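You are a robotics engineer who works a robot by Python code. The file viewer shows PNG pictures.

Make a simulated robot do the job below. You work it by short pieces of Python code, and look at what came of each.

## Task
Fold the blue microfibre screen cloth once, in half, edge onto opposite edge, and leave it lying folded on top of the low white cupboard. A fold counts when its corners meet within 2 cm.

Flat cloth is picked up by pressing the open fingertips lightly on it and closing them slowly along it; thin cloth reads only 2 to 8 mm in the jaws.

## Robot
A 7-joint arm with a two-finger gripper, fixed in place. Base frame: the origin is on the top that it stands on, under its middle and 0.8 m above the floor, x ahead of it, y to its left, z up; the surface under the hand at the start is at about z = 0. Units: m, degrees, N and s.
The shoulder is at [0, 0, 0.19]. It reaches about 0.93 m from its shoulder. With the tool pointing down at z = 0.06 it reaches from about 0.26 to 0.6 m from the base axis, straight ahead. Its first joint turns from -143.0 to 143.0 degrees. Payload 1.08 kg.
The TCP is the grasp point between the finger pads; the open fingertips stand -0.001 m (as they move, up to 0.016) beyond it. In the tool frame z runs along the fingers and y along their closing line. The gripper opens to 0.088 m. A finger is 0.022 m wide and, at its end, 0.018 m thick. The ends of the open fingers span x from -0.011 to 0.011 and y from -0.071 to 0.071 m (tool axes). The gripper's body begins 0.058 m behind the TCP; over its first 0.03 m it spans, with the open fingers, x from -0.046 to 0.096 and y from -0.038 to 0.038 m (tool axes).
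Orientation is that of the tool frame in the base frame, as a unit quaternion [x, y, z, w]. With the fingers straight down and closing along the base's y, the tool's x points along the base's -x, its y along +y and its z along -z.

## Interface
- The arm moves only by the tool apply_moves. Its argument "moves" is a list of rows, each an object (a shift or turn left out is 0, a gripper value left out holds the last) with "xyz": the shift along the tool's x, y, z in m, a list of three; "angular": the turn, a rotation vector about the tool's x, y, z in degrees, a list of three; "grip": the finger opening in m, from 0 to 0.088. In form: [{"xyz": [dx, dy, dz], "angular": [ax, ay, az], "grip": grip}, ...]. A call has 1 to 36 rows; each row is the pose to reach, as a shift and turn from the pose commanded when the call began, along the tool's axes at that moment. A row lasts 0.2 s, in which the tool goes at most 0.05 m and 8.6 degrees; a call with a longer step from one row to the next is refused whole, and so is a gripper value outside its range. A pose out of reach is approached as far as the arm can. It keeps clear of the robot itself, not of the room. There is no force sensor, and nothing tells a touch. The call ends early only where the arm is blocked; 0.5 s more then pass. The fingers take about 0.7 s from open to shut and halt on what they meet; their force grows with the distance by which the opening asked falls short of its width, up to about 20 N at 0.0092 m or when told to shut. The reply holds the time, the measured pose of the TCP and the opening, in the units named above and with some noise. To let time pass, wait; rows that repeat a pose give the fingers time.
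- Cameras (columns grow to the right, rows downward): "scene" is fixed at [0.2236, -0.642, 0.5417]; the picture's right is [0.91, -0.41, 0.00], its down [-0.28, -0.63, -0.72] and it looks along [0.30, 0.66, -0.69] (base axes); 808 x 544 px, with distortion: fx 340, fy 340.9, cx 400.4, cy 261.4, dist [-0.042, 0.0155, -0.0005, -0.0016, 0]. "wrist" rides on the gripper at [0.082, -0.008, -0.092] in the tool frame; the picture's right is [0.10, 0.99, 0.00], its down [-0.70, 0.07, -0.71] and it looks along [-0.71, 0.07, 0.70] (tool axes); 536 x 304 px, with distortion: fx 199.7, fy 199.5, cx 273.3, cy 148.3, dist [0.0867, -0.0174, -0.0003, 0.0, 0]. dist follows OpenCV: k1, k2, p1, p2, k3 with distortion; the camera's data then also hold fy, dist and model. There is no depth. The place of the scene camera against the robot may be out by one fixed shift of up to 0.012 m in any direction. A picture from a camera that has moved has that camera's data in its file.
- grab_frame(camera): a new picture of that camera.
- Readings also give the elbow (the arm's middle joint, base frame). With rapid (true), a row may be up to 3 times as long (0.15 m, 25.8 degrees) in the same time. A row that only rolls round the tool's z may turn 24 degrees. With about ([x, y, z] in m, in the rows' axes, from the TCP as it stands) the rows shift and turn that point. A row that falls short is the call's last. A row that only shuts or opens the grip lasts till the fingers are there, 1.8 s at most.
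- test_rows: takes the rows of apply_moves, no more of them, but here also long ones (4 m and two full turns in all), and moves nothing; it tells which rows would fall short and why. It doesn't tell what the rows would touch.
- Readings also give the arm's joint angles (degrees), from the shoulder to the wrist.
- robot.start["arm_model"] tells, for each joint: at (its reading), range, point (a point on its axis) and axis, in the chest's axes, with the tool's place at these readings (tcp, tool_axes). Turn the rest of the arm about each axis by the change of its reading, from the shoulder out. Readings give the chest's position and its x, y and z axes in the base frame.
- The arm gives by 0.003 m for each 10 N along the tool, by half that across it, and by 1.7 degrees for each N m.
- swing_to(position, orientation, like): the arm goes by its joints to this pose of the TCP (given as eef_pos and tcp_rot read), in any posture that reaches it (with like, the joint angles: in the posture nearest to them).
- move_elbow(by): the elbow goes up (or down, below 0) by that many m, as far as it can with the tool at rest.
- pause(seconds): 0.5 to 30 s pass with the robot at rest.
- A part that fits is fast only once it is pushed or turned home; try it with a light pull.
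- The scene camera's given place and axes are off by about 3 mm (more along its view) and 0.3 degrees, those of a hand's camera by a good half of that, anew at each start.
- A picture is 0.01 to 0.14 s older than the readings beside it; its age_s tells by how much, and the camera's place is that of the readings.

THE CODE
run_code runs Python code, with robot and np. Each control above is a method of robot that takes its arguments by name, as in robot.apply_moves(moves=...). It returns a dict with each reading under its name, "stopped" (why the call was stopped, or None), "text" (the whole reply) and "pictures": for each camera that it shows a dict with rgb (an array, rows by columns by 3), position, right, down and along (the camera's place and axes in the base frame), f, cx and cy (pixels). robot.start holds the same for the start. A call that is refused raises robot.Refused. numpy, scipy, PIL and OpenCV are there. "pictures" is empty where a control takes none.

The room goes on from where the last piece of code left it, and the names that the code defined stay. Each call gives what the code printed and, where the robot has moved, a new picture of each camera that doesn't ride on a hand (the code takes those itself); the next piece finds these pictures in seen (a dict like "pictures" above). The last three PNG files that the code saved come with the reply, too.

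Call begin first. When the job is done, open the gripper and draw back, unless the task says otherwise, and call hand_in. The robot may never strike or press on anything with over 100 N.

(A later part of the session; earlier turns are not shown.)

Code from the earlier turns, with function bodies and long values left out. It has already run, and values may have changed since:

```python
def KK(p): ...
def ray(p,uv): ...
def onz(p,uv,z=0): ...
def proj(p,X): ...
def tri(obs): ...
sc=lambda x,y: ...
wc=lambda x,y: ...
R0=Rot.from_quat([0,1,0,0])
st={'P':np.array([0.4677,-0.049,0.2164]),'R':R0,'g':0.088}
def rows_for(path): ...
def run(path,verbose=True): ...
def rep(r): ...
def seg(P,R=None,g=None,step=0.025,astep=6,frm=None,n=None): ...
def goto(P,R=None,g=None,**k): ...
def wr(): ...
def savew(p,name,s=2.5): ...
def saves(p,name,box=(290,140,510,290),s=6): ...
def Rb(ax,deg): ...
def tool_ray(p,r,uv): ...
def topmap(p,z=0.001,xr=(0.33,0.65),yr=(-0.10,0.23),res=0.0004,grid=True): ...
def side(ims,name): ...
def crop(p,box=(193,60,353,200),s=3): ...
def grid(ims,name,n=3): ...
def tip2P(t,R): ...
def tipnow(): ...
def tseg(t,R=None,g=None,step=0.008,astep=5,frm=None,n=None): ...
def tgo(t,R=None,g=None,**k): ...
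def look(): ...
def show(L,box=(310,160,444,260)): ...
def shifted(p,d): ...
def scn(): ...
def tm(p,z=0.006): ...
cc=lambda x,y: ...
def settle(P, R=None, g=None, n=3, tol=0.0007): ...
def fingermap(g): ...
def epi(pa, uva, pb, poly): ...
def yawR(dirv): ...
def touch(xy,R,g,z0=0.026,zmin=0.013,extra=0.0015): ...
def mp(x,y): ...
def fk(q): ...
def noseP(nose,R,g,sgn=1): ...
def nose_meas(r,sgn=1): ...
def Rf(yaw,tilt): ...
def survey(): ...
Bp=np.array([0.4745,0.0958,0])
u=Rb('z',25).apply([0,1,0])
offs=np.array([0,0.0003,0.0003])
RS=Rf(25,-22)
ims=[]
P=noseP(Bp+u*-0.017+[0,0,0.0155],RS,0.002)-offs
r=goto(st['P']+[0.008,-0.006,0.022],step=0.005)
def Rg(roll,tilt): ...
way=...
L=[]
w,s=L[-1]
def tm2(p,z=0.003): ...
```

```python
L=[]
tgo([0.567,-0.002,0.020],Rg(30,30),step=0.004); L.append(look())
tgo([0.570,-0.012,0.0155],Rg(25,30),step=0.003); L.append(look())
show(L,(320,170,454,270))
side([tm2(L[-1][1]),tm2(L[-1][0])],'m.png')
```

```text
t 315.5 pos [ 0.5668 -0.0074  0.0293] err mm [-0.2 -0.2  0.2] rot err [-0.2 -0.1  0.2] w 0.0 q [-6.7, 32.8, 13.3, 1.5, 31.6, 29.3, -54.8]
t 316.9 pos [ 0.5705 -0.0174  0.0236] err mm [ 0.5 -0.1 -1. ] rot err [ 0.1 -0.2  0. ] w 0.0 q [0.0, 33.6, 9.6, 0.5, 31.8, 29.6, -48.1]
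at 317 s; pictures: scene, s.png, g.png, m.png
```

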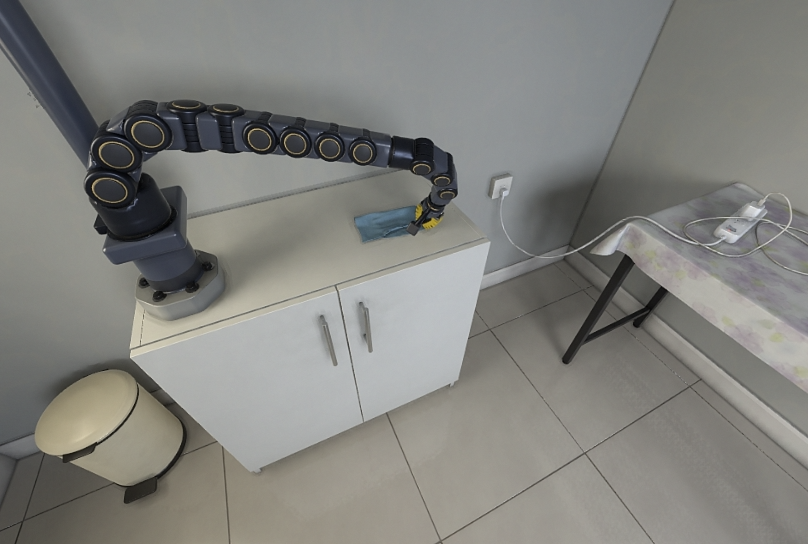

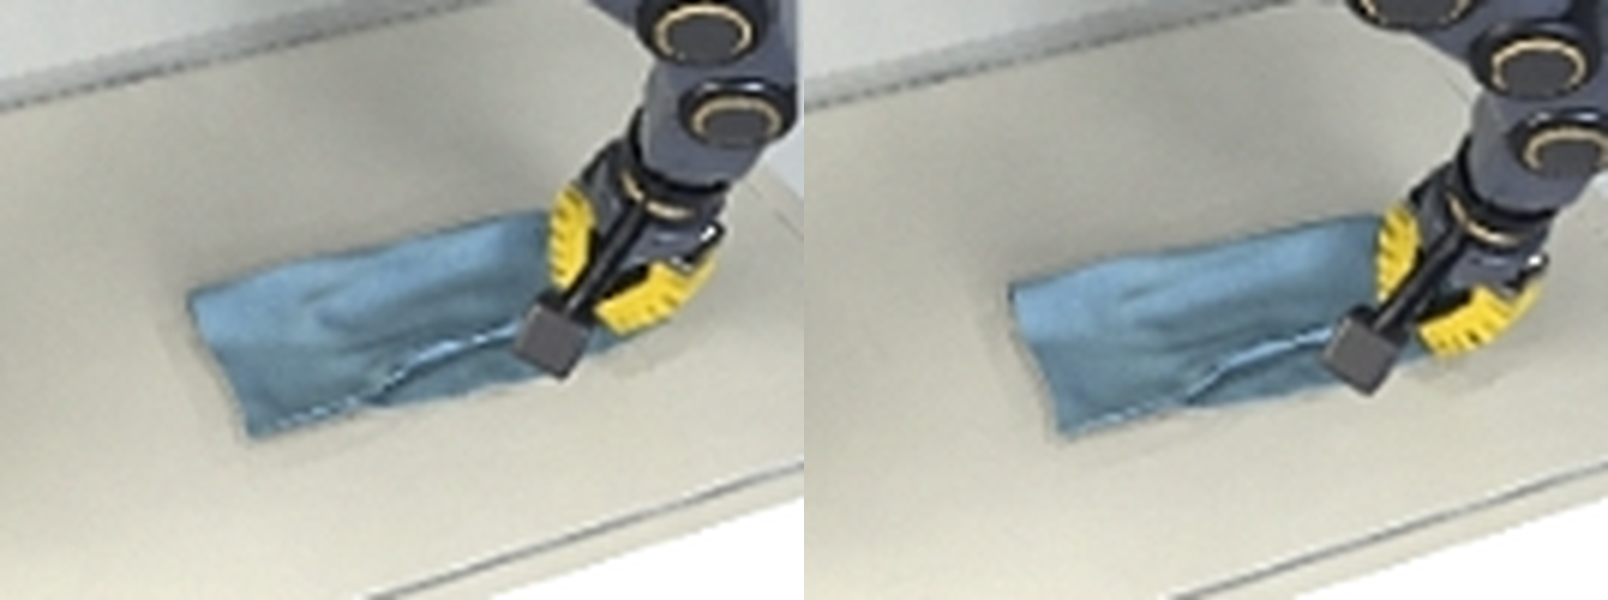

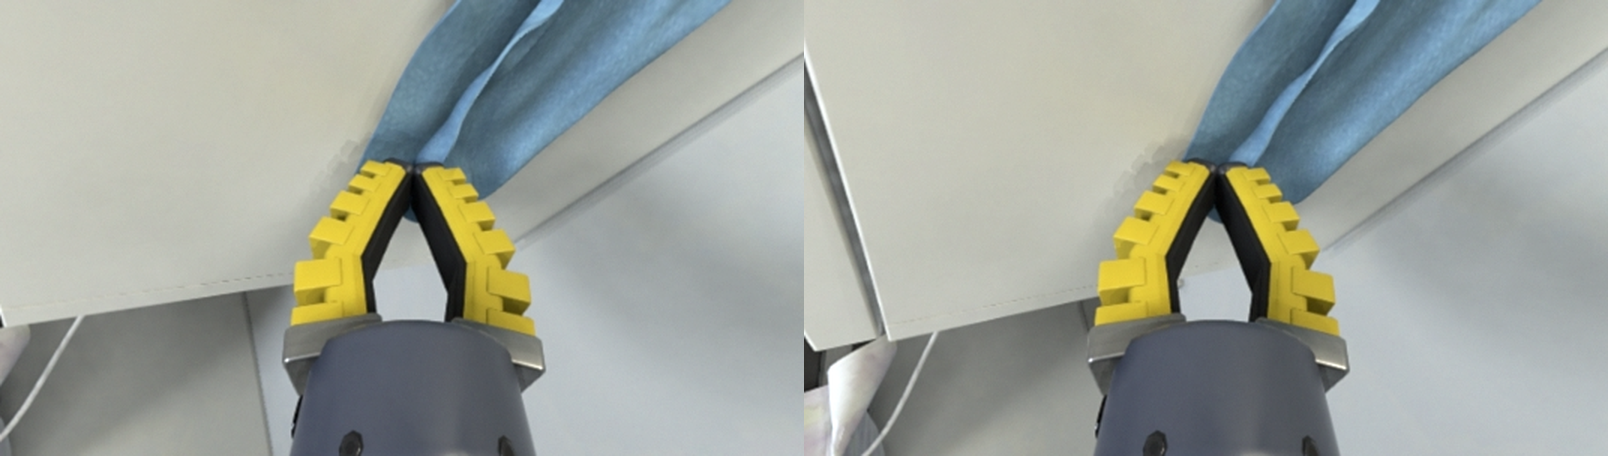

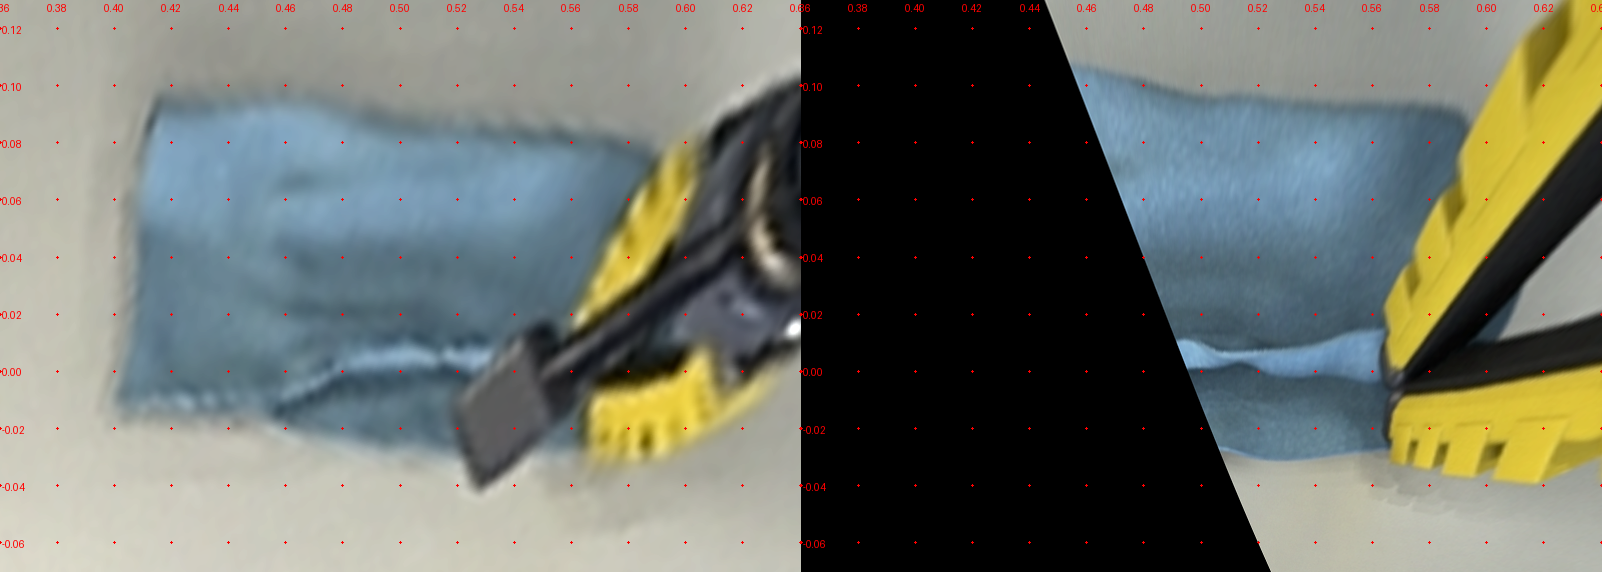

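```python
R=st['R']; n0=tipnow()
run(seg(noseP(n0,R,0.016,-1),g=0.016,n=4)+[(noseP(n0,R,0.016,-1),R,0.016)]*2)
goto(st['P']+[0.006,-0.02,0.002],step=0.005)
goto(st['P']+[0,0,0.04],step=0.015)
goto([0.56,0.03,0.065],R0,0.088); robot.pause(seconds=0.5); c1=wr()
def survey():
    goto([st['P'][0],st['P'][1],max(st['P'][2],0.07)],step=0.015)
    goto([0.48,0.03,0.11],Rb('y',22)*R0,0.088,astep=8); robot.pause(seconds=0.5); return wr()
v1=survey()
crop(c1,(113,0,433,220),4).save('w1.png')
s=scn(); side([tm2(v1,0.004),tm2(s,0.004)],'m.png'); saves(s,'s.png',(320,170,454,270),8)
```

```text
t 322.7 pos [ 0.5661 -0.011   0.0275] err mm [-0.5 -0.  -0.7] rot err [ 0.1 -0.2  0. ] w 0.0179 q [-1.0, 32.2, 9.8, 2.5, 30.7, 28.3, -49.6]
t 324.2 pos [ 0.5714 -0.0319  0.03  ] err mm [-1.2 -0.9 -0.2] rot err [ 0.1 -0.2  0. ] w 0.0179 q [5.0, 33.6, 7.0, 0.1, 30.9, 30.0, -47.1]
t 325.1 pos [ 0.5711 -0.031   0.0689] err mm [-1.5 -0.  -1.3] rot err [ 0.1 -0.2  0. ] w 0.0179 q [4.4, 30.9, 7.5, 2.1, 28.9, 29.9, -47.3]
t 326.9 pos [0.5606 0.0294 0.062 ] err mm [ 0.6 -0.6 -3. ] rot err [ 0.1  0.2 -0.2] w 0.0879 q [-7.0, 26.4, 2.9, 8.4, -1.1, 22.4, 1.9]
t 327.9 pos [0.5594 0.0305 0.0677] err mm [-0.6  0.5 -2.3] rot err [ 0.2 -0.  -0.1] w 0.0879 q [-7.0, 26.1, 2.9, 8.7, -1.1, 22.4, 1.7]
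t 329.3 pos [0.4796 0.0268 0.1097] err mm [-0.4 -3.2 -0.3] rot err [ 0.  -0.1  0. ] w 0.0879 q [-6.7, 25.0, 2.8, 8.1, -0.8, 31.5, 1.7]
at 330 s; pictures: scene, w1.png, m.png, s.png
```

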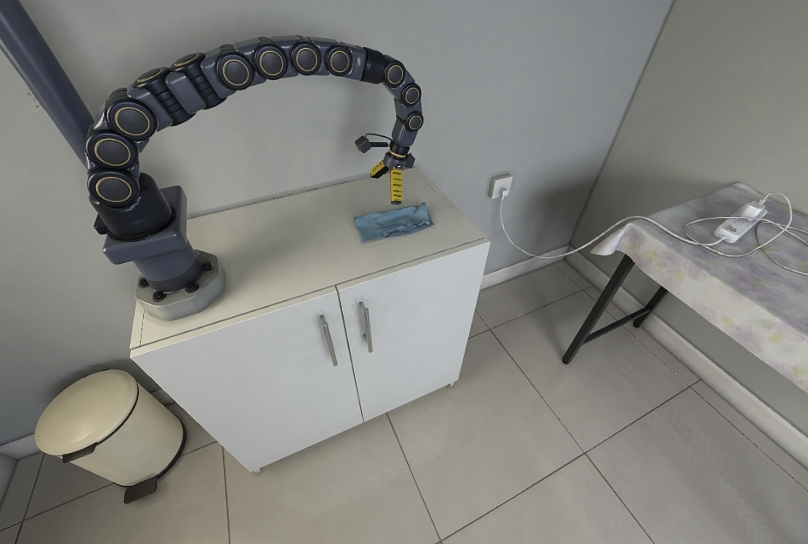

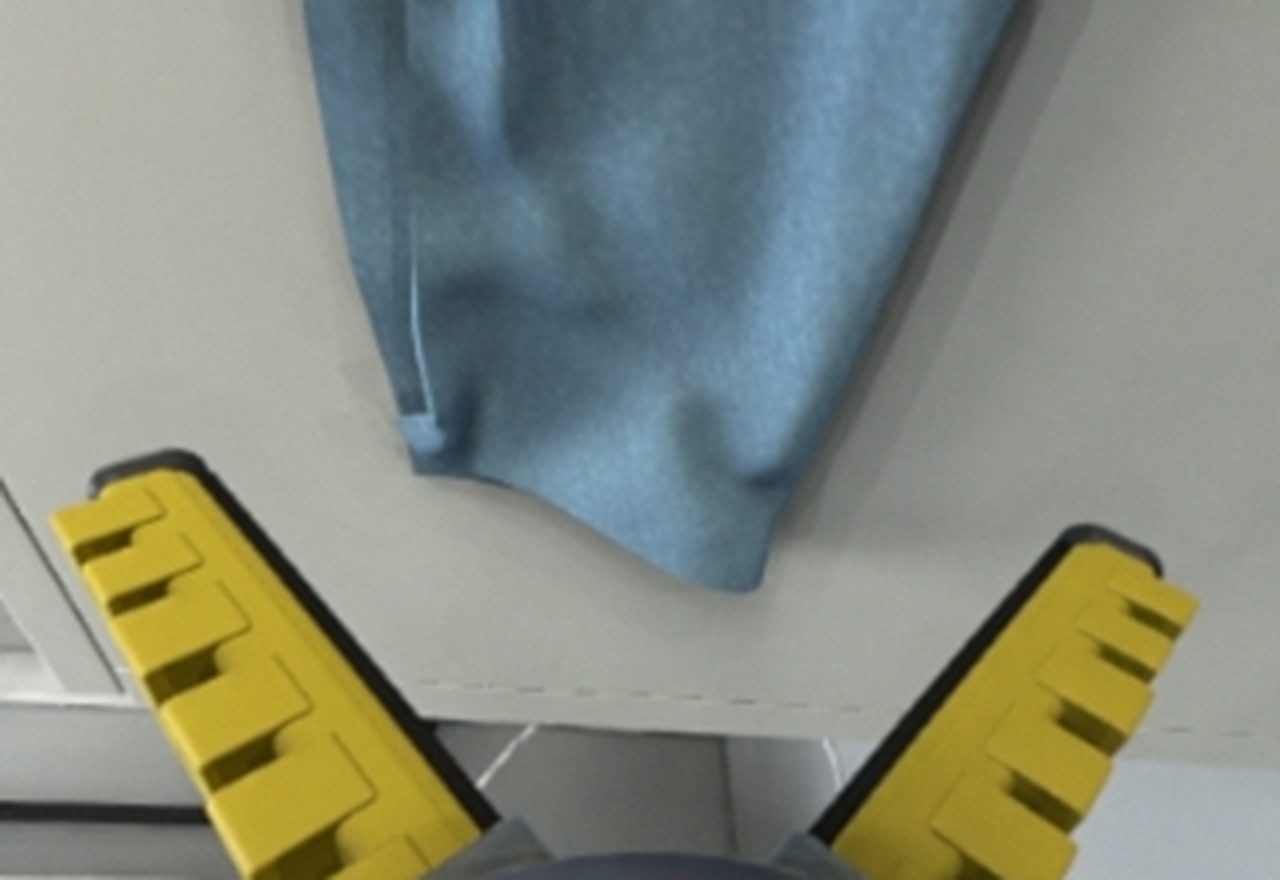

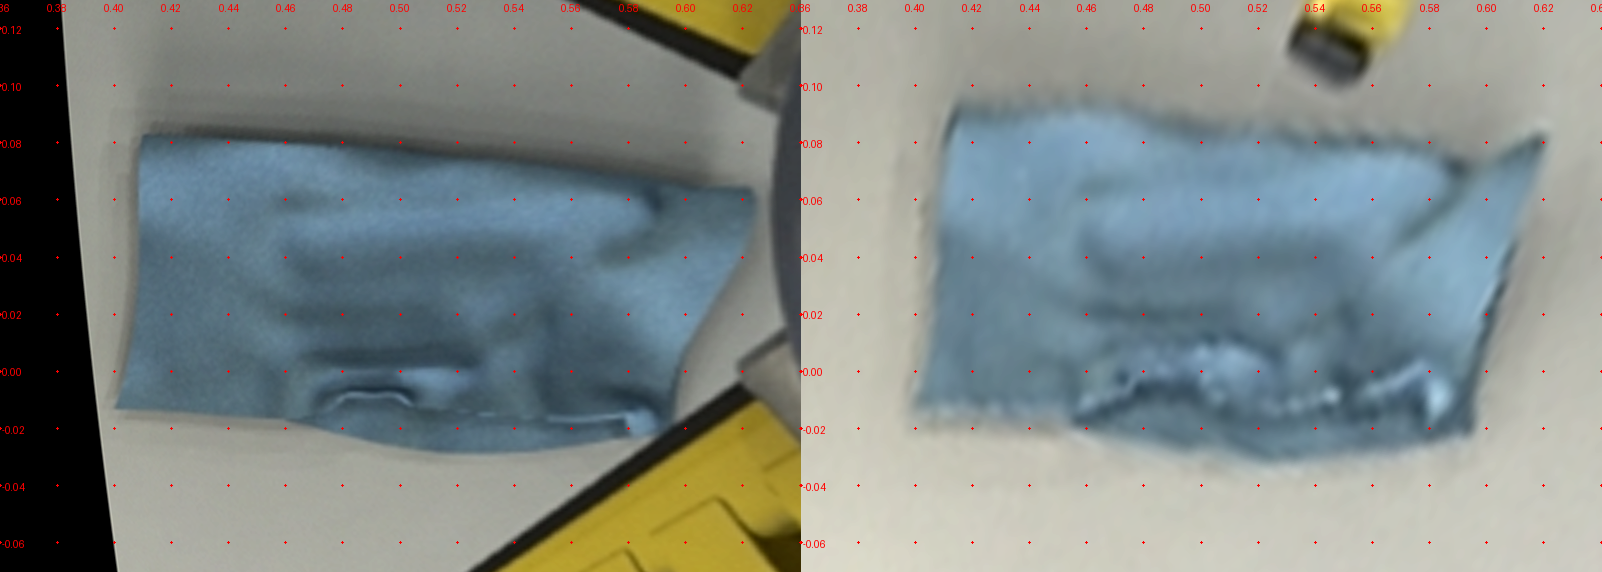

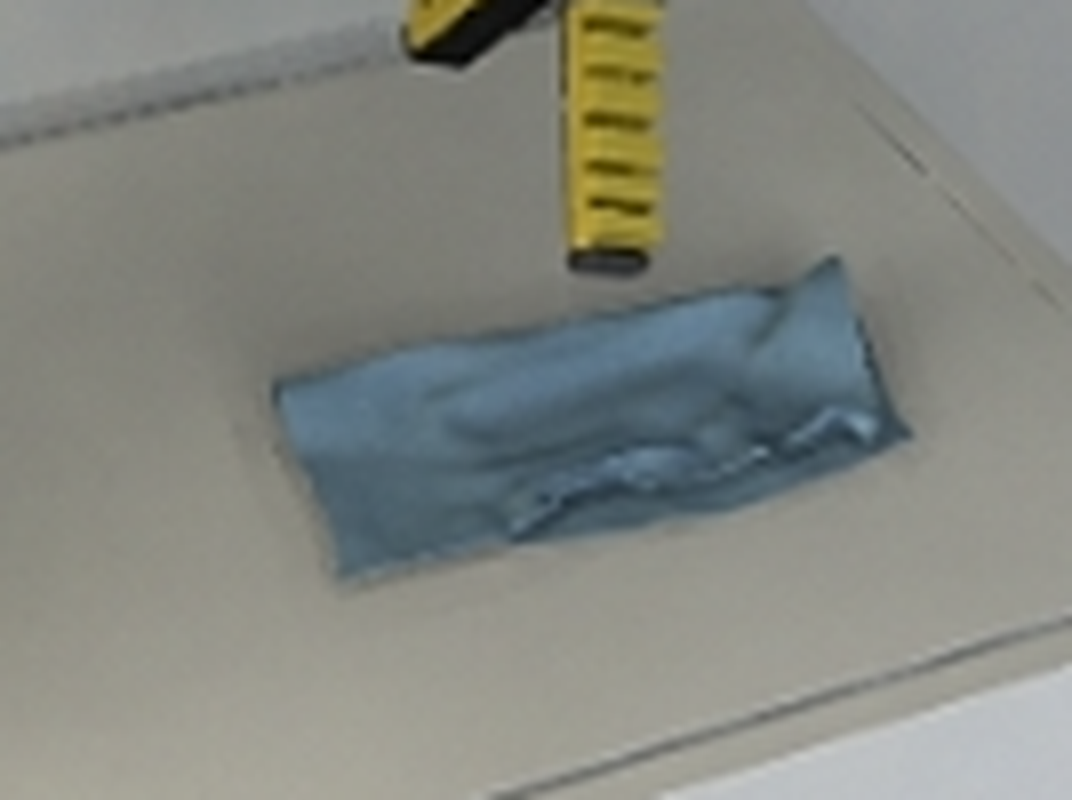

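```python
goto([0.565,-0.015,0.055],Rb('z',75)*R0,0.088,astep=8); robot.pause(seconds=0.5); c2=wr()
goto([0.57,-0.005,0.055],Rb('z',0)*R0,0.088,astep=8); robot.pause(seconds=0.5); c1=wr()
crop(c1,(113,0,433,220),4).save('w1.png'); crop(c2,(113,0,433,220),4).save('w2.png')
```

```text
t 332.3 pos [ 0.5661 -0.0146  0.0539] err mm [ 1.1  0.4 -1.1] rot err [-0.  -0.2  0. ] w 0.0879 q [8.8, 27.2, -5.2, 7.6, 1.5, 22.5, -74.2]
t 335.1 pos [ 0.5689 -0.0054  0.0554] err mm [-1.1 -0.4  0.4] rot err [ 0.2 -0.2 -0.1] w 0.0879 q [-6.4, 27.5, 5.0, 7.1, -1.2, 23.0, -3.0]
at 336 s; pictures: scene, w1.png, w2.png
```

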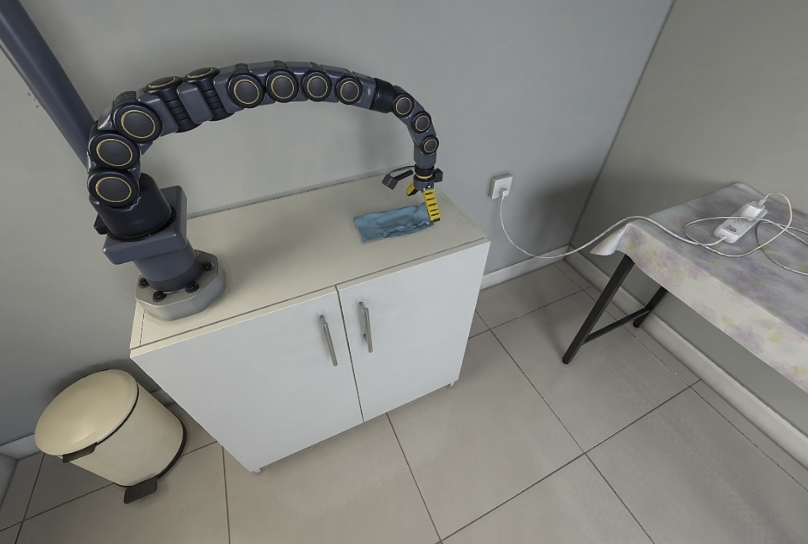

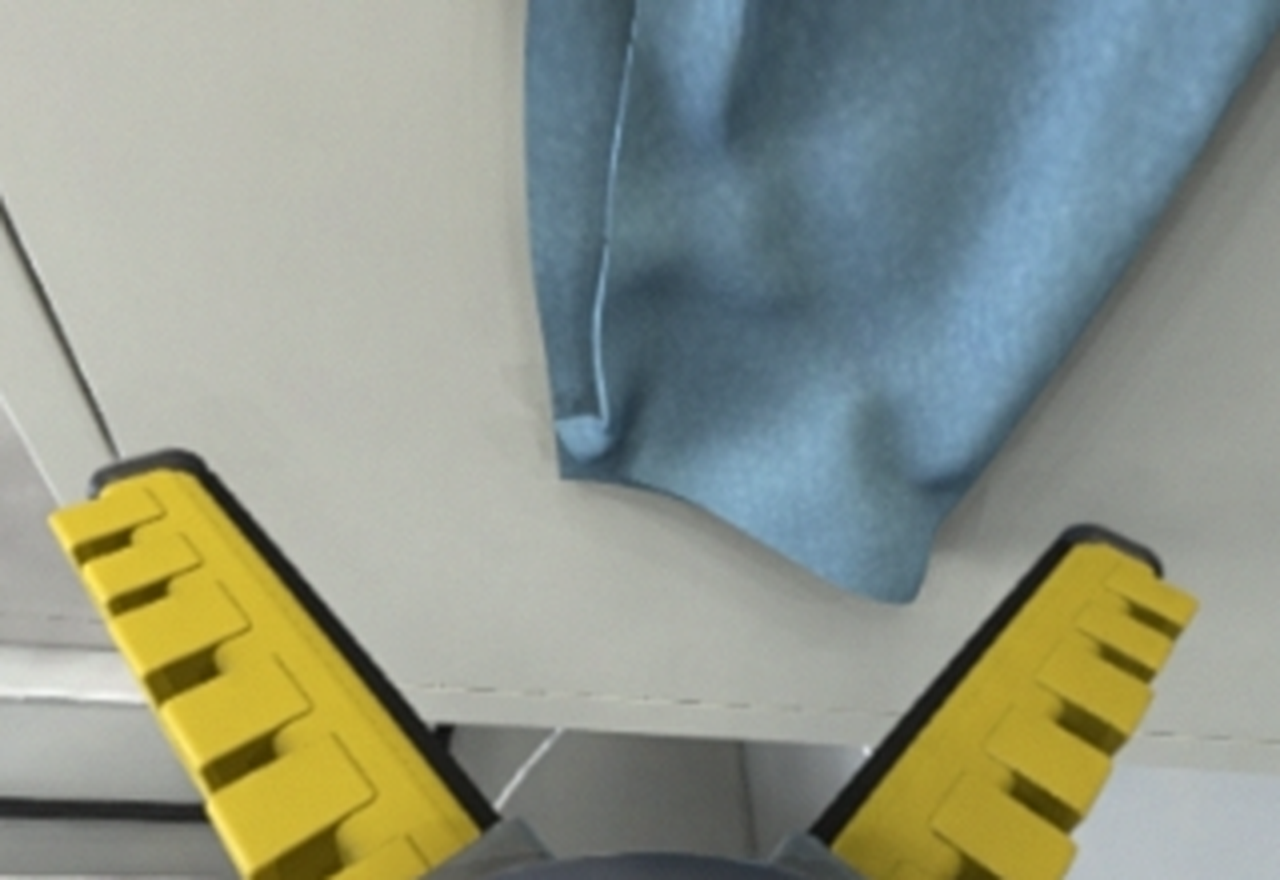

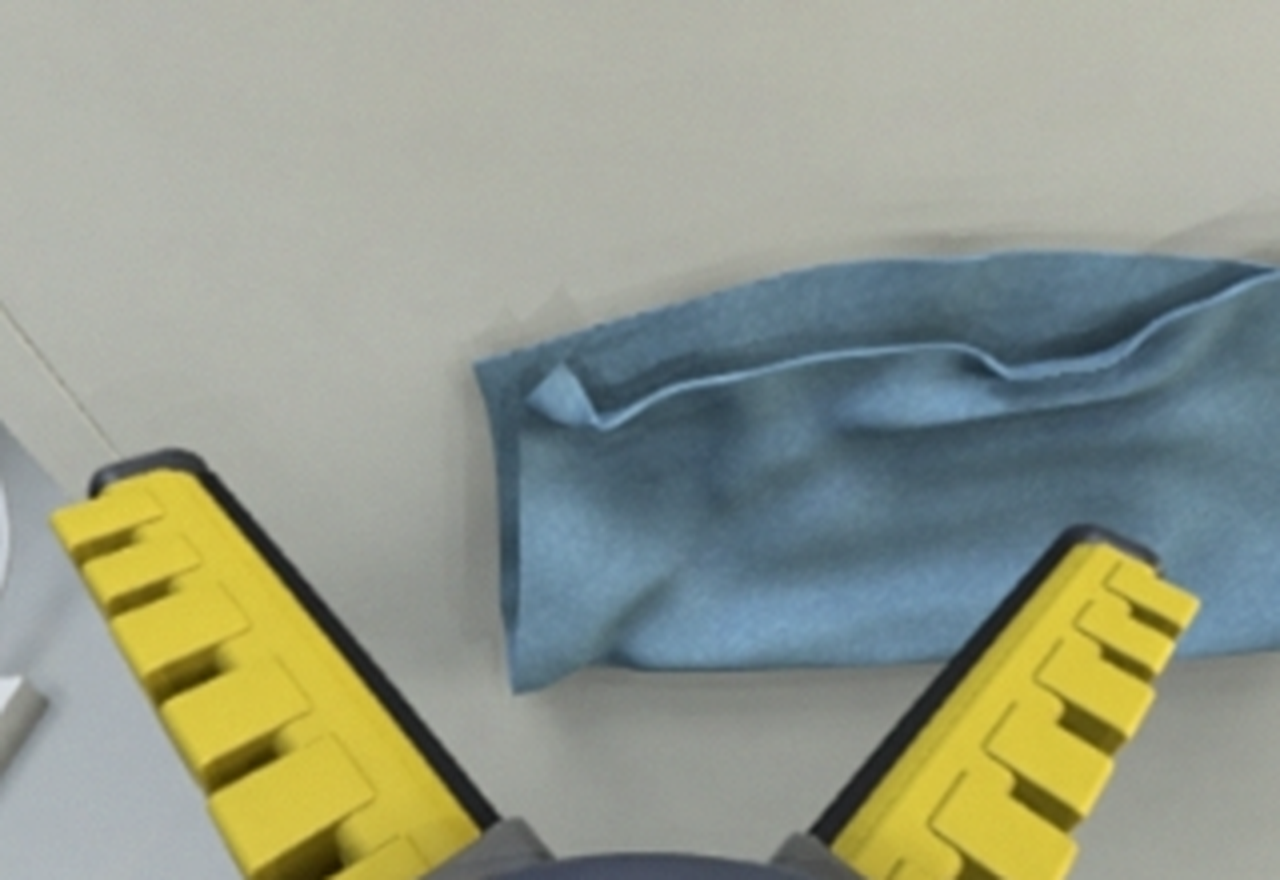

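```python
print("B'",tri([(c1,cc(556,421)),(c2,cc(563,362))]))
print("kink",tri([(c1,cc(604,420)),(c2,cc(600,428))]))
print("C",tri([(c1,cc(561,479)),(c2,cc(473,364))]))
print("crease end",tri([(c1,cc(912,600)),(c2,cc(514,694))]))
```

```text
B' (array([ 0.5796, -0.022 ,  0.0057]), [array([-0.1, -0.2]), array([-0.1,  0.2])])
kink (array([ 0.5738, -0.012 ,  0.0135]), [array([0.2, 0.4]), array([ 0.3, -0.4])])
C (array([ 0.5987, -0.0209, -0.0004]), [array([-0.2, -0.3]), array([-0.2,  0.4])])
crease end (array([0.6111, 0.0609, 0.0181]), [array([-0.1, -0.3]), array([-0.2,  0.3])])
at 336 s; pictures: none, as the robot has not moved
```

```python
def stroke(pin,dirv,g0,g1,yaw,tilt=0.0,extra=0.0015,n=3,pics=True):
    # pin: where the pinning tip rests; the other tip moves along dirv as the hand opens
    dirv=np.array([dirv[0],dirv[1],0.]); dirv/=np.linalg.norm(dirv)
    R=Rb('z',yaw)*R0; sg=np.sign(R.apply([0,1,0])@dirv); R=Rf(yaw,tilt*sg)
    c=np.r_[pin,0]+dirv*(g0/2+0.009)
    goto(c+[0,0,0.05],R,g0,astep=8)
    touch(c[:2],R,g0,z0=0.024,extra=extra); zc=st['P'][2]
    ims=[crop(wr(),(183,50,363,200),2.2)]
    for k in range(1,n+1):
        g=g0+(g1-g0)*k/n
        run(seg(c+dirv*(g-g0)/2+[0,0,zc],g=g,n=3)); ims.append(crop(wr(),(183,50,363,200),2.2))
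    goto(st['P']+[0,0,0.035],step=0.006)
    return ims
ims=stroke((0.494,0.036),(0,-1),0.008,0.04,0,tilt=0.5)
grid(ims,'g.png',4)
v1=survey(); s=scn(); side([tm2(v1,0.004),tm2(s,0.004)],'m.png')
```

```text
t 337.0 pos [0.4938 0.0221 0.0502] err mm [-0.2 -0.9  0.2] rot err [ 0.2 -0.1  0.1] w 0.0101 q [-7.4, 22.1, 4.1, 17.1, -5.2, 15.1, 3.4]
t 338.1 pos [0.4933 0.0249 0.0233] err mm [-0.7  1.9 -0.7] rot err [ 0.3 -0.1  0.2] w 0.0101 q [-7.7, 23.3, 4.2, 16.8, -4.7, 14.1, 3.2]
t 341.5 pos [0.4944 0.023  0.0166] err mm [0.4 0.  1.6] rot err [ 0.3 -0.1  0.2] w 0.0105 q [-7.8, 23.7, 4.2, 16.6, -4.5, 14.0, 3.0]
t 343.0 pos [0.4944 0.0172 0.017 ] err mm [ 0.4 -0.5  2. ] rot err [ 0.  -0.1  0.1] w 0.0208 q [-7.3, 23.7, 4.4, 16.6, -4.8, 14.1, 2.5]
t 344.7 pos [0.495  0.013  0.0177] err mm [1.  0.7 2.7] rot err [ 0.2  0.1 -0.2] w 0.0317 q [-7.0, 23.8, 4.6, 16.5, -4.9, 14.2, 1.9]
t 346.3 pos [0.4946 0.0069 0.0168] err mm [ 0.6 -0.1  1.8] rot err [-0.1 -0.2 -0.3] w 0.0428 q [-6.5, 23.7, 4.7, 16.7, -5.4, 13.9, 1.8]
t 347.9 pos [0.4923 0.0072 0.0511] err mm [-1.7  0.2  1.1] rot err [-0.1 -0.  -0.2] w 0.0418 q [-6.1, 21.9, 4.4, 17.3, -6.0, 14.9, 2.5]
t 348.8 pos [0.4938 0.0049 0.0704] err mm [-0.2 -2.1  0.4] rot err [-0.1 -0.3 -0.2] w 0.0418 q [-5.9, 21.0, 4.3, 17.4, -6.1, 15.7, 2.5]
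t 349.8 pos [0.4805 0.0316 0.111 ] err mm [0.5 1.6 1. ] rot err [-0.  -0.1 -0.2] w 0.0879 q [-8.6, 25.0, 3.9, 8.0, -1.5, 31.6, 1.7]
at 350 s; pictures: scene, g.png, m.png
```

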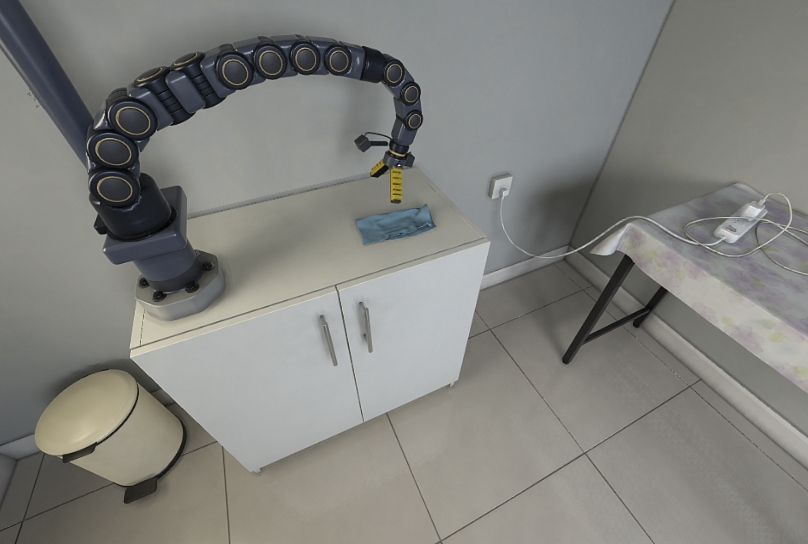

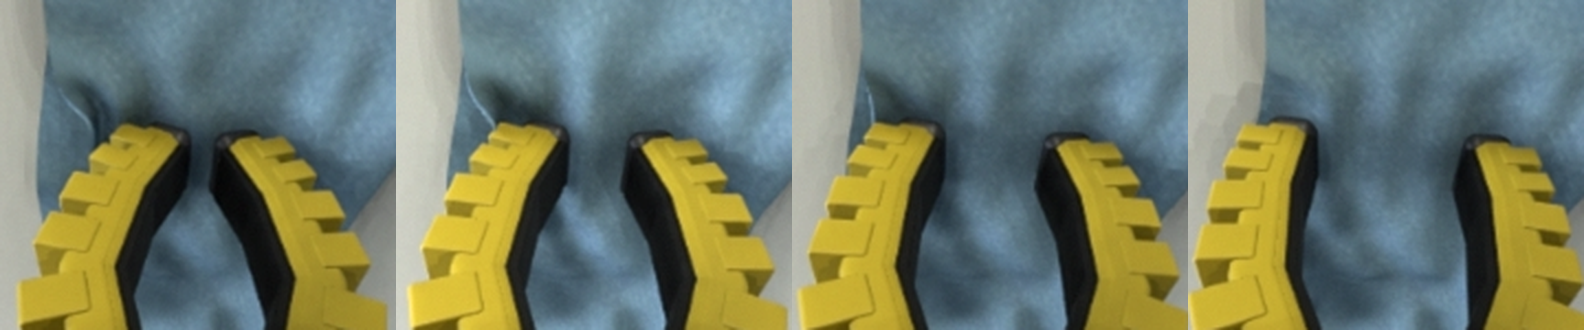

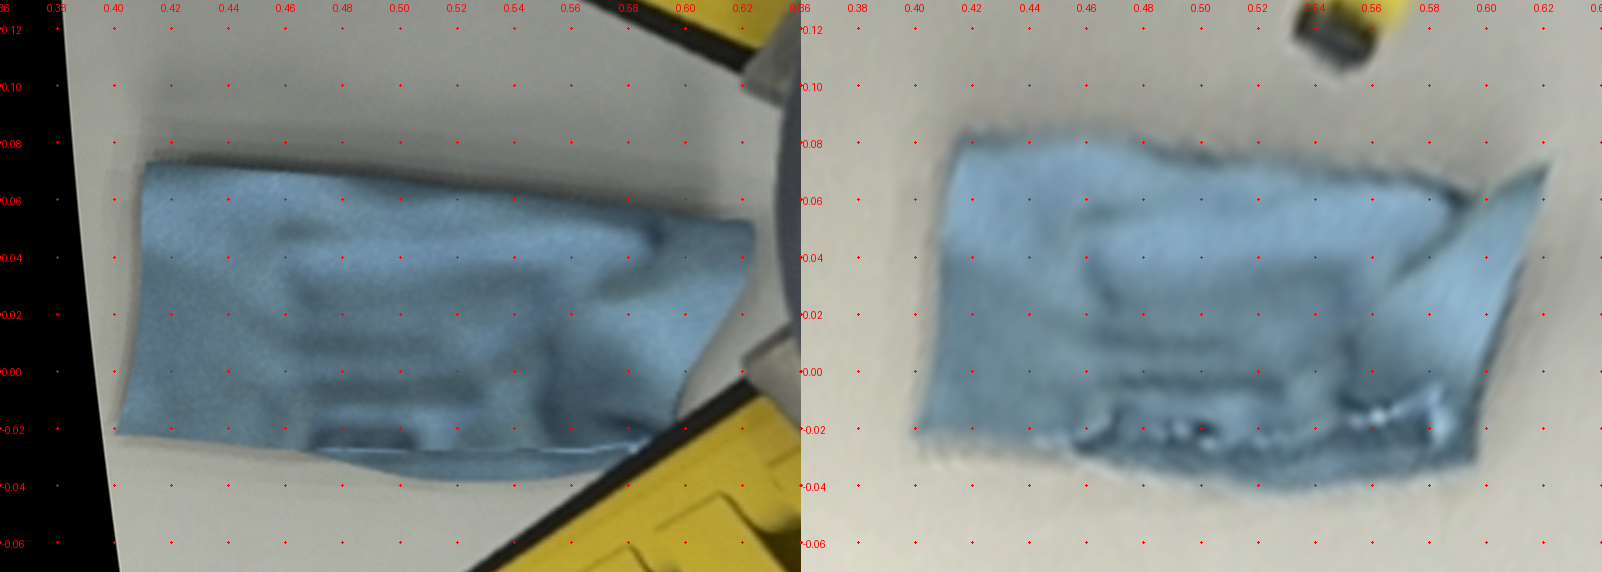

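```python
goto([0.565,-0.022,0.06],Rb('z',84)*R0,0.06,astep=8); robot.pause(seconds=0.5); c2=wr()
ims=stroke((0.555,-0.022),(1,-0.1),0.008,0.024,84,tilt=0.0,n=3)
grid(ims,'g.png',4)
goto([0.565,-0.025,0.055],Rb('z',84)*R0,0.088,astep=8); robot.pause(seconds=0.5); c2=wr()
goto([0.57,-0.015,0.055],Rb('z',0)*R0,0.088,astep=8); robot.pause(seconds=0.5); c1=wr()
crop(c1,(113,0,433,220),4).save('w1.png'); crop(c2,(113,0,433,220),4).save('w2.png')
```

```text
t 352.8 pos [ 0.5651 -0.0222  0.0601] err mm [ 0.1 -0.2  0.1] rot err [ 0.1  0.2 -0. ] w 0.0616 q [9.0, 27.0, -4.8, 7.5, 1.6, 23.0, -84.1]
t 354.1 pos [ 0.5687 -0.0231  0.0503] err mm [0.8 0.2 0.3] rot err [ 0.   0.3 -0.1] w 0.0101 q [9.1, 27.8, -4.7, 6.8, 1.2, 23.1, -83.9]
t 355.3 pos [ 0.5673 -0.0249  0.0255] err mm [-0.6 -1.6  1.5] rot err [ 0.1  0.2 -0.1] w 0.0101 q [9.2, 29.2, -4.7, 6.2, 0.4, 22.7, -83.9]
t 358.7 pos [ 0.5685 -0.0227  0.0178] err mm [0.6 0.6 2.8] rot err [ 0.   0.2 -0.1] w 0.0101 q [9.1, 29.6, -4.7, 5.9, 0.2, 22.6, -83.7]
t 359.8 pos [ 0.5717 -0.0245  0.0175] err mm [ 1.1 -0.9  2.5] rot err [ 0.1 -0.1 -0.1] w 0.0154 q [9.1, 29.9, -4.7, 5.3, 0.1, 22.9, -83.7]
t 360.7 pos [ 0.5738 -0.0239  0.0165] err mm [ 0.6 -0.1  1.5] rot err [-0.  -0.2 -0.1] w 0.0211 q [9.1, 30.0, -4.7, 5.2, 0.0, 23.0, -83.7]
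t 362.3 pos [ 0.5759 -0.0237  0.0172] err mm [0.  0.4 2.2] rot err [ 0.4  0.1 -0.2] w 0.0266 q [9.1, 30.4, -4.6, 4.5, 0.0, 23.7, -83.9]
t 363.8 pos [ 0.5768 -0.0233  0.0492] err mm [ 0.9  0.8 -0.8] rot err [ 0.4  0.1 -0.2] w 0.0256 q [9.3, 28.8, -4.8, 5.1, 0.9, 24.3, -83.9]
t 364.6 pos [ 0.5658 -0.0243  0.0557] err mm [0.8 0.7 0.7] rot err [ 0.2 -0.1 -0.2] w 0.088 q [9.6, 27.2, -5.0, 7.6, 1.8, 22.6, -84.3]
t 367.7 pos [ 0.5698 -0.0155  0.0551] err mm [-0.2 -0.5  0.1] rot err [-0.1  0.  -0.1] w 0.088 q [-7.4, 27.7, 6.2, 6.6, -1.7, 23.4, -4.2]
at 368 s; pictures: scene, g.png, w1.png, w2.png
```

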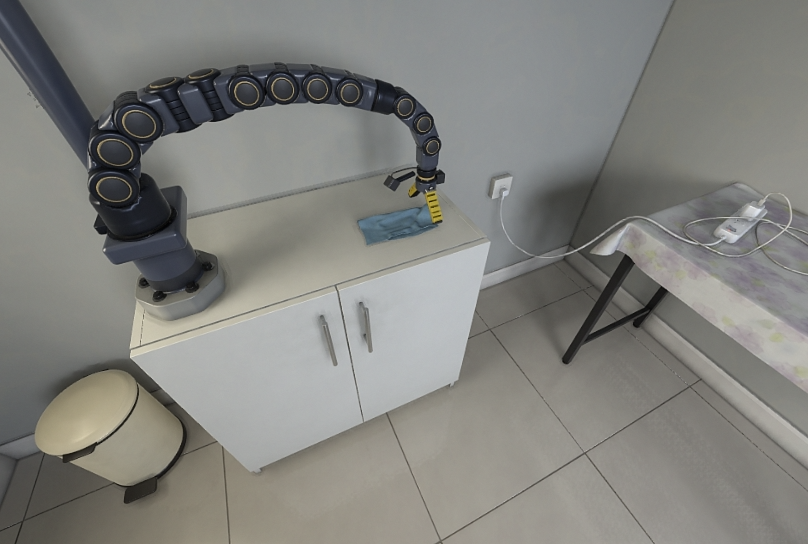

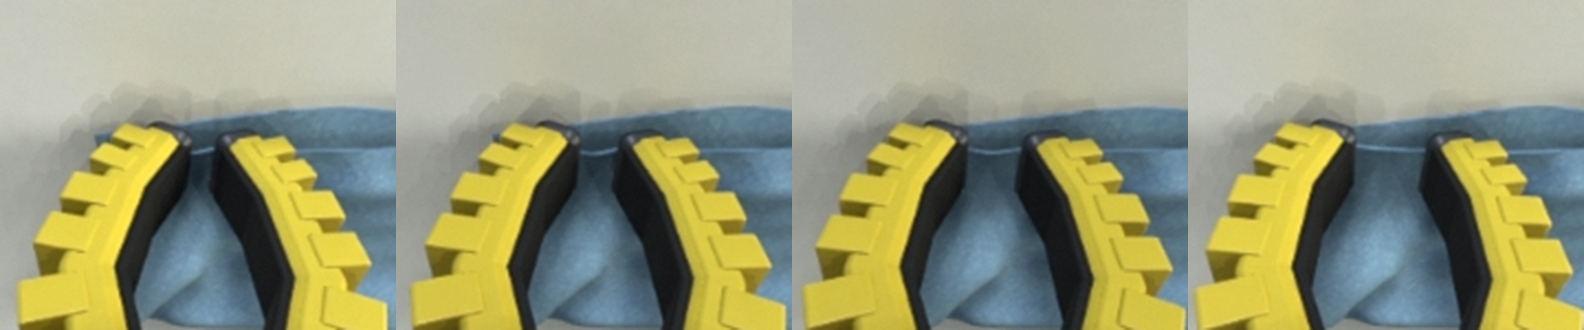

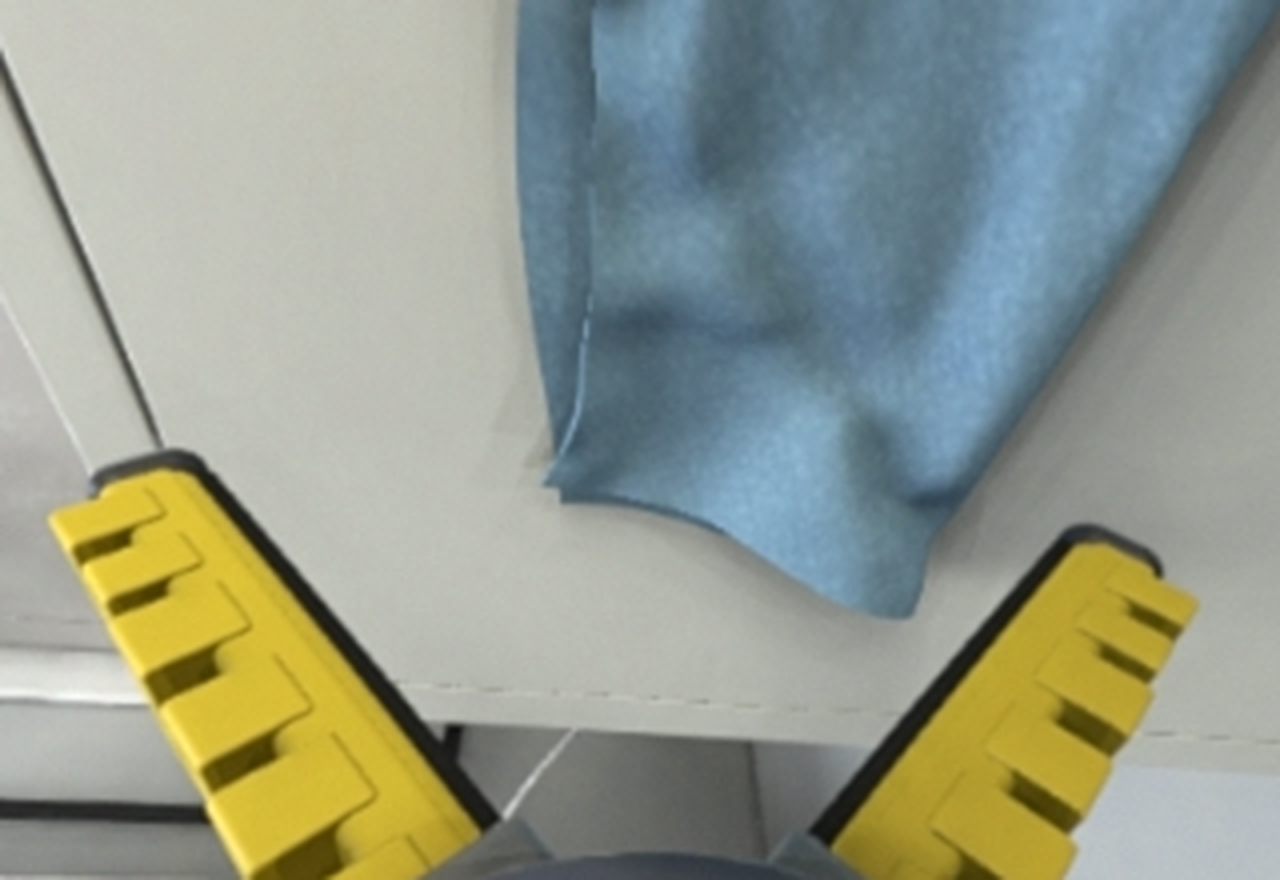

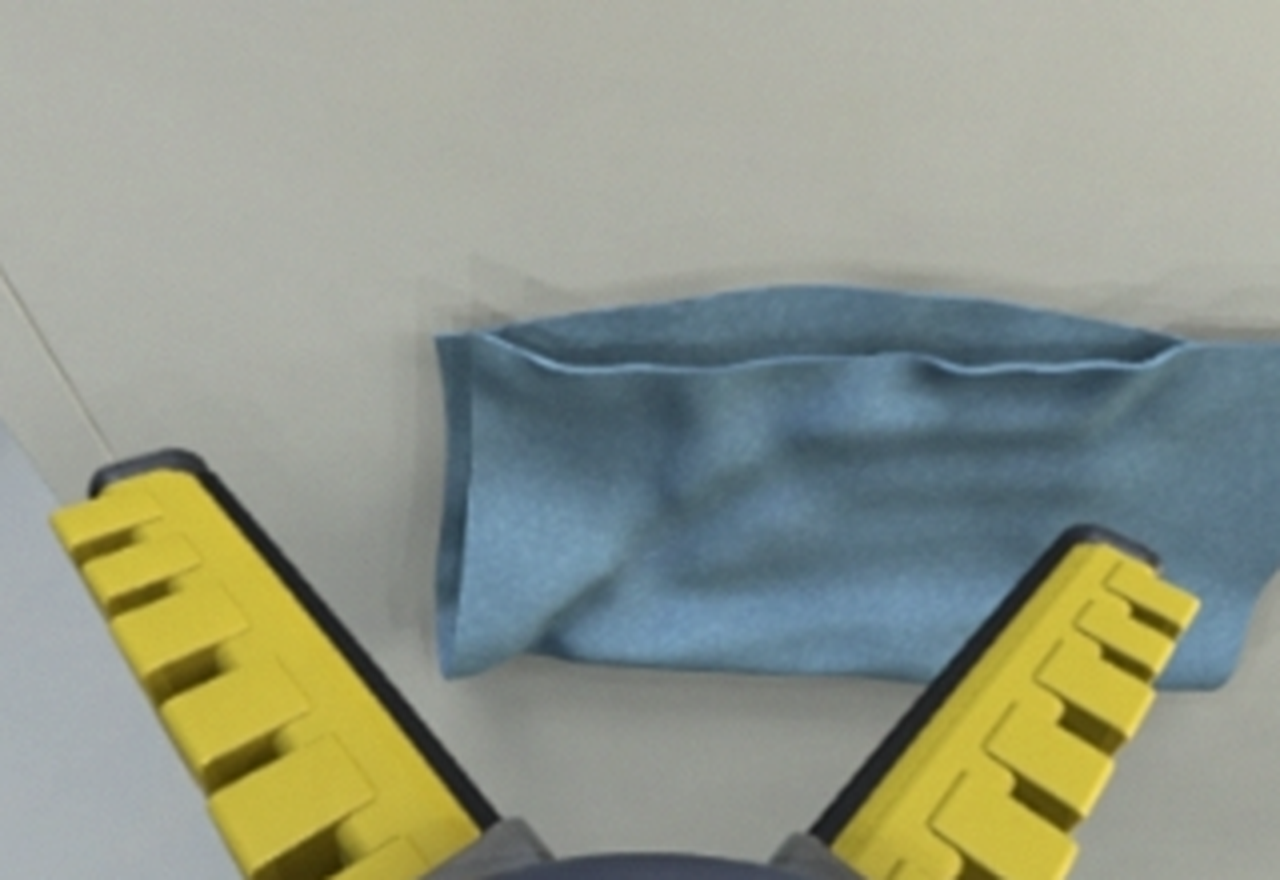

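```python
b=tri([(c1,cc(544,485)),(c2,cc(472,332))]); c=tri([(c1,cc(561,501)),(c2,cc(435,337))]); print("B'",b,"C",c,np.linalg.norm(b[0]-c[0]))
print("crease end",tri([(c1,cc(908,617)),(c2,cc(447,679))]))
goto([0.405,-0.015,0.05],R0,0.088); robot.pause(seconds=0.5); c3=wr()
goto([0.43,-0.025,0.05],Rb('z',84)*R0,0.088,astep=8); robot.pause(seconds=0.5); c4=wr()
crop(c3,(113,0,433,220),4).save('w1.png'); crop(c4,(113,0,433,220),4).save('w2.png')
```

```text
B' (array([ 0.5981, -0.0335,  0.0034]), [array([-0.1, -0.3]), array([-0.2,  0.3])]) C (array([ 0.6066, -0.0297, -0.0018]), [array([-0. , -0.1]), array([-0.1,  0.1])]) 0.010634853177024794
crease end (array([0.6153, 0.0518, 0.0193]), [array([-0.2, -0.4]), array([-0.2,  0.3])])
t 370.0 pos [ 0.4046 -0.0136  0.0488] err mm [-0.4  1.4 -1.2] rot err [-0.1 -0.1  0. ] w 0.088 q [-0.7, 17.8, 3.7, 25.6, -11.1, 8.0, 5.0]
t 373.1 pos [ 0.4292 -0.0256  0.0487] err mm [-0.8 -0.6 -1.3] rot err [-0.1 -0.1 -0. ] w 0.088 q [-11.9, 18.5, 17.5, 22.5, -34.9, 11.6, -72.0]
at 374 s; pictures: scene, w1.png, w2.png
```

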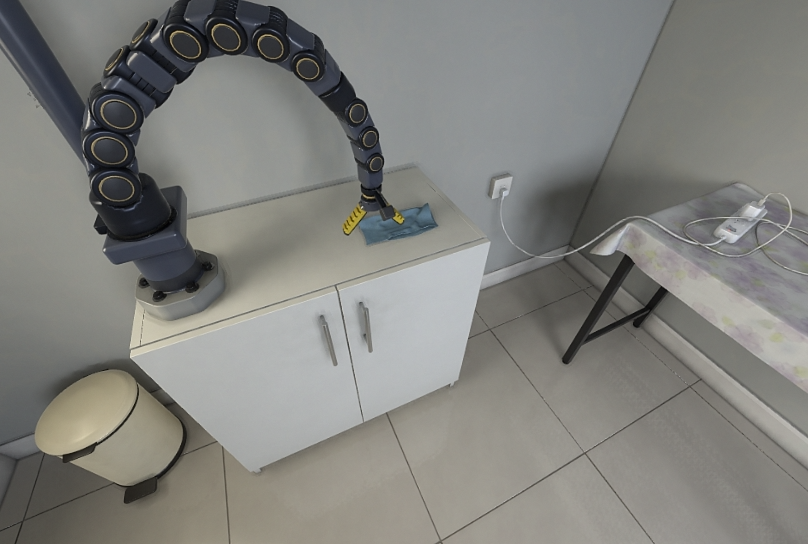

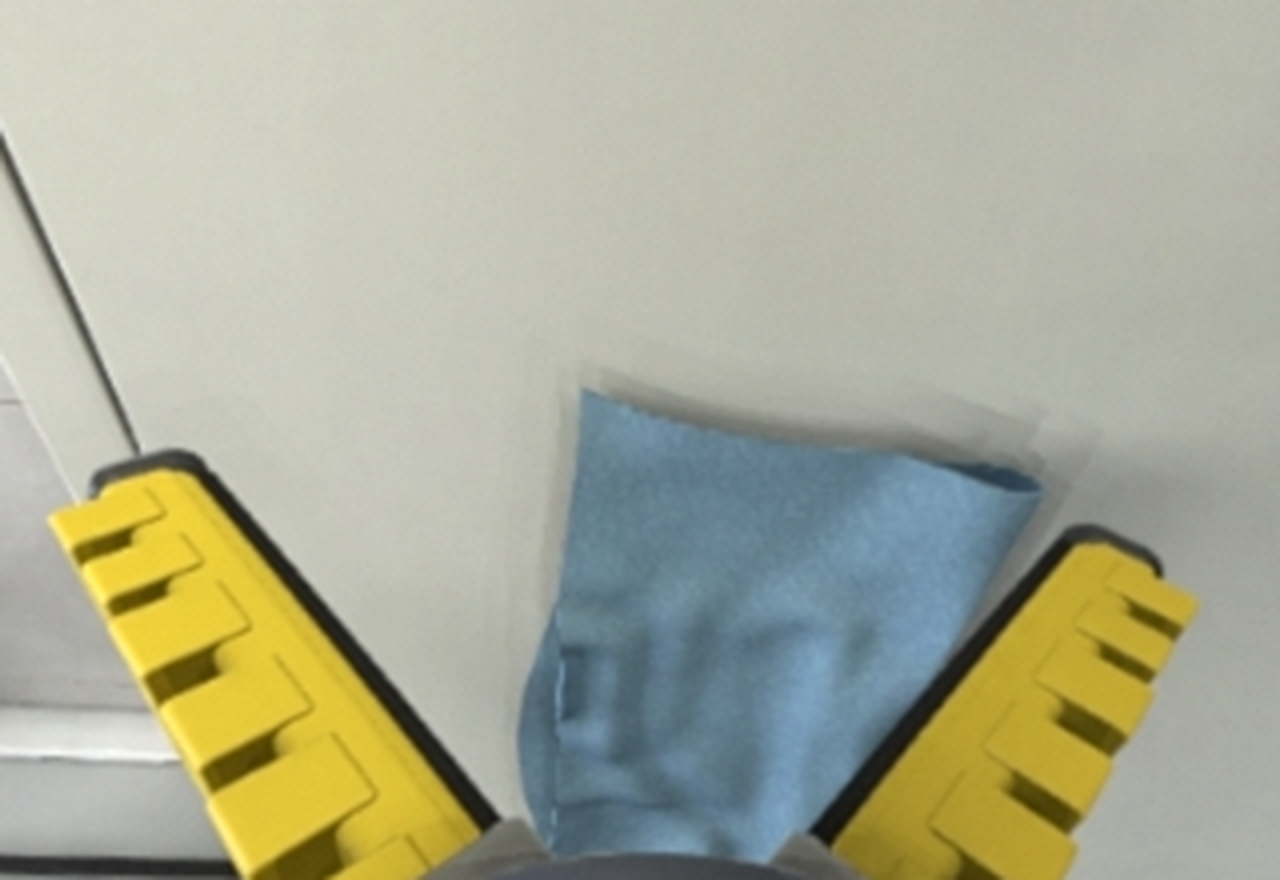

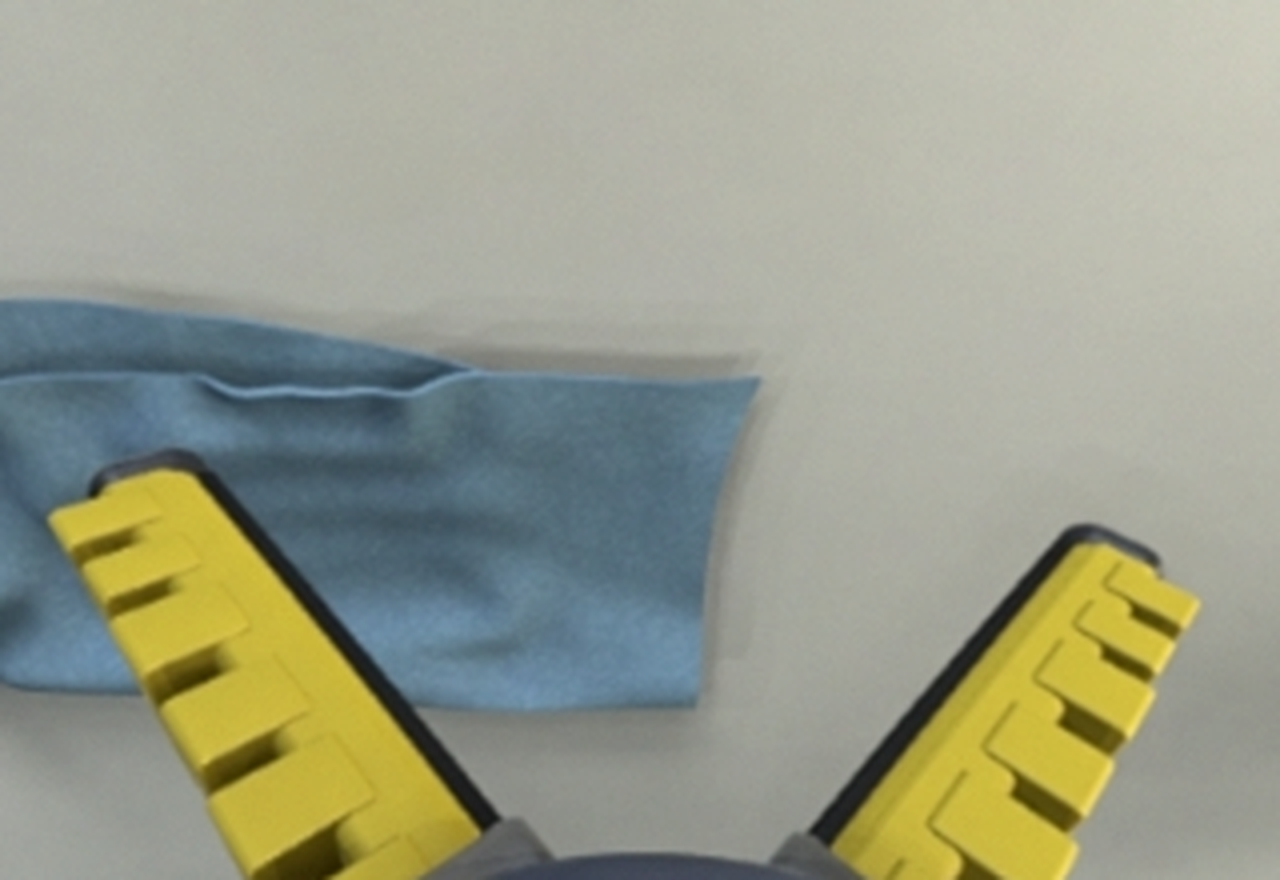

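```python
print("A'",tri([(c3,cc(582,388)),(c4,cc(762,378))]))
RL=Rb('z',84)*Rb('y',-28)*R0; print(RL.apply([0,0,1]),RL.apply([0.082,-0.008,-0.092]))
print(robot.test_rows(moves=rows_for([(np.array([0.415,-0.075,0.03]),RL,0.088)]))['text'])
goto([0.415,-0.075,0.05],RL)
goto([0.415,-0.075,0.028],step=0.008); robot.pause(seconds=0.5); c5=wr()
crop(c5,(193,100,353,200),8).save('w1.png'); savew(c5,'w2.png')
```

```text
A' (array([ 0.4066, -0.0253, -0.0009]), [array([-0.9, -1. ]), array([-0.8,  1.2])])
[ 0.0491  0.4669 -0.8829] [-0.0041 -0.1158  0.0427]
every row is in reach
t 375.0 pos [ 0.4144 -0.0759  0.0478] err mm [-0.6 -0.9 -2.2] rot err [-0.1 -0.2 -0.1] w 0.088 q [-13.2, 19.6, 34.6, 16.8, -10.2, 18.5, -124.5]
t 376.0 pos [ 0.4136 -0.0767  0.0275] err mm [-1.4 -1.7 -0.5] rot err [-0.2 -0.1 -0.1] w 0.088 q [-9.3, 21.2, 31.4, 17.6, -3.3, 17.2, -128.4]
at 377 s; pictures: scene, w1.png, w2.png
```

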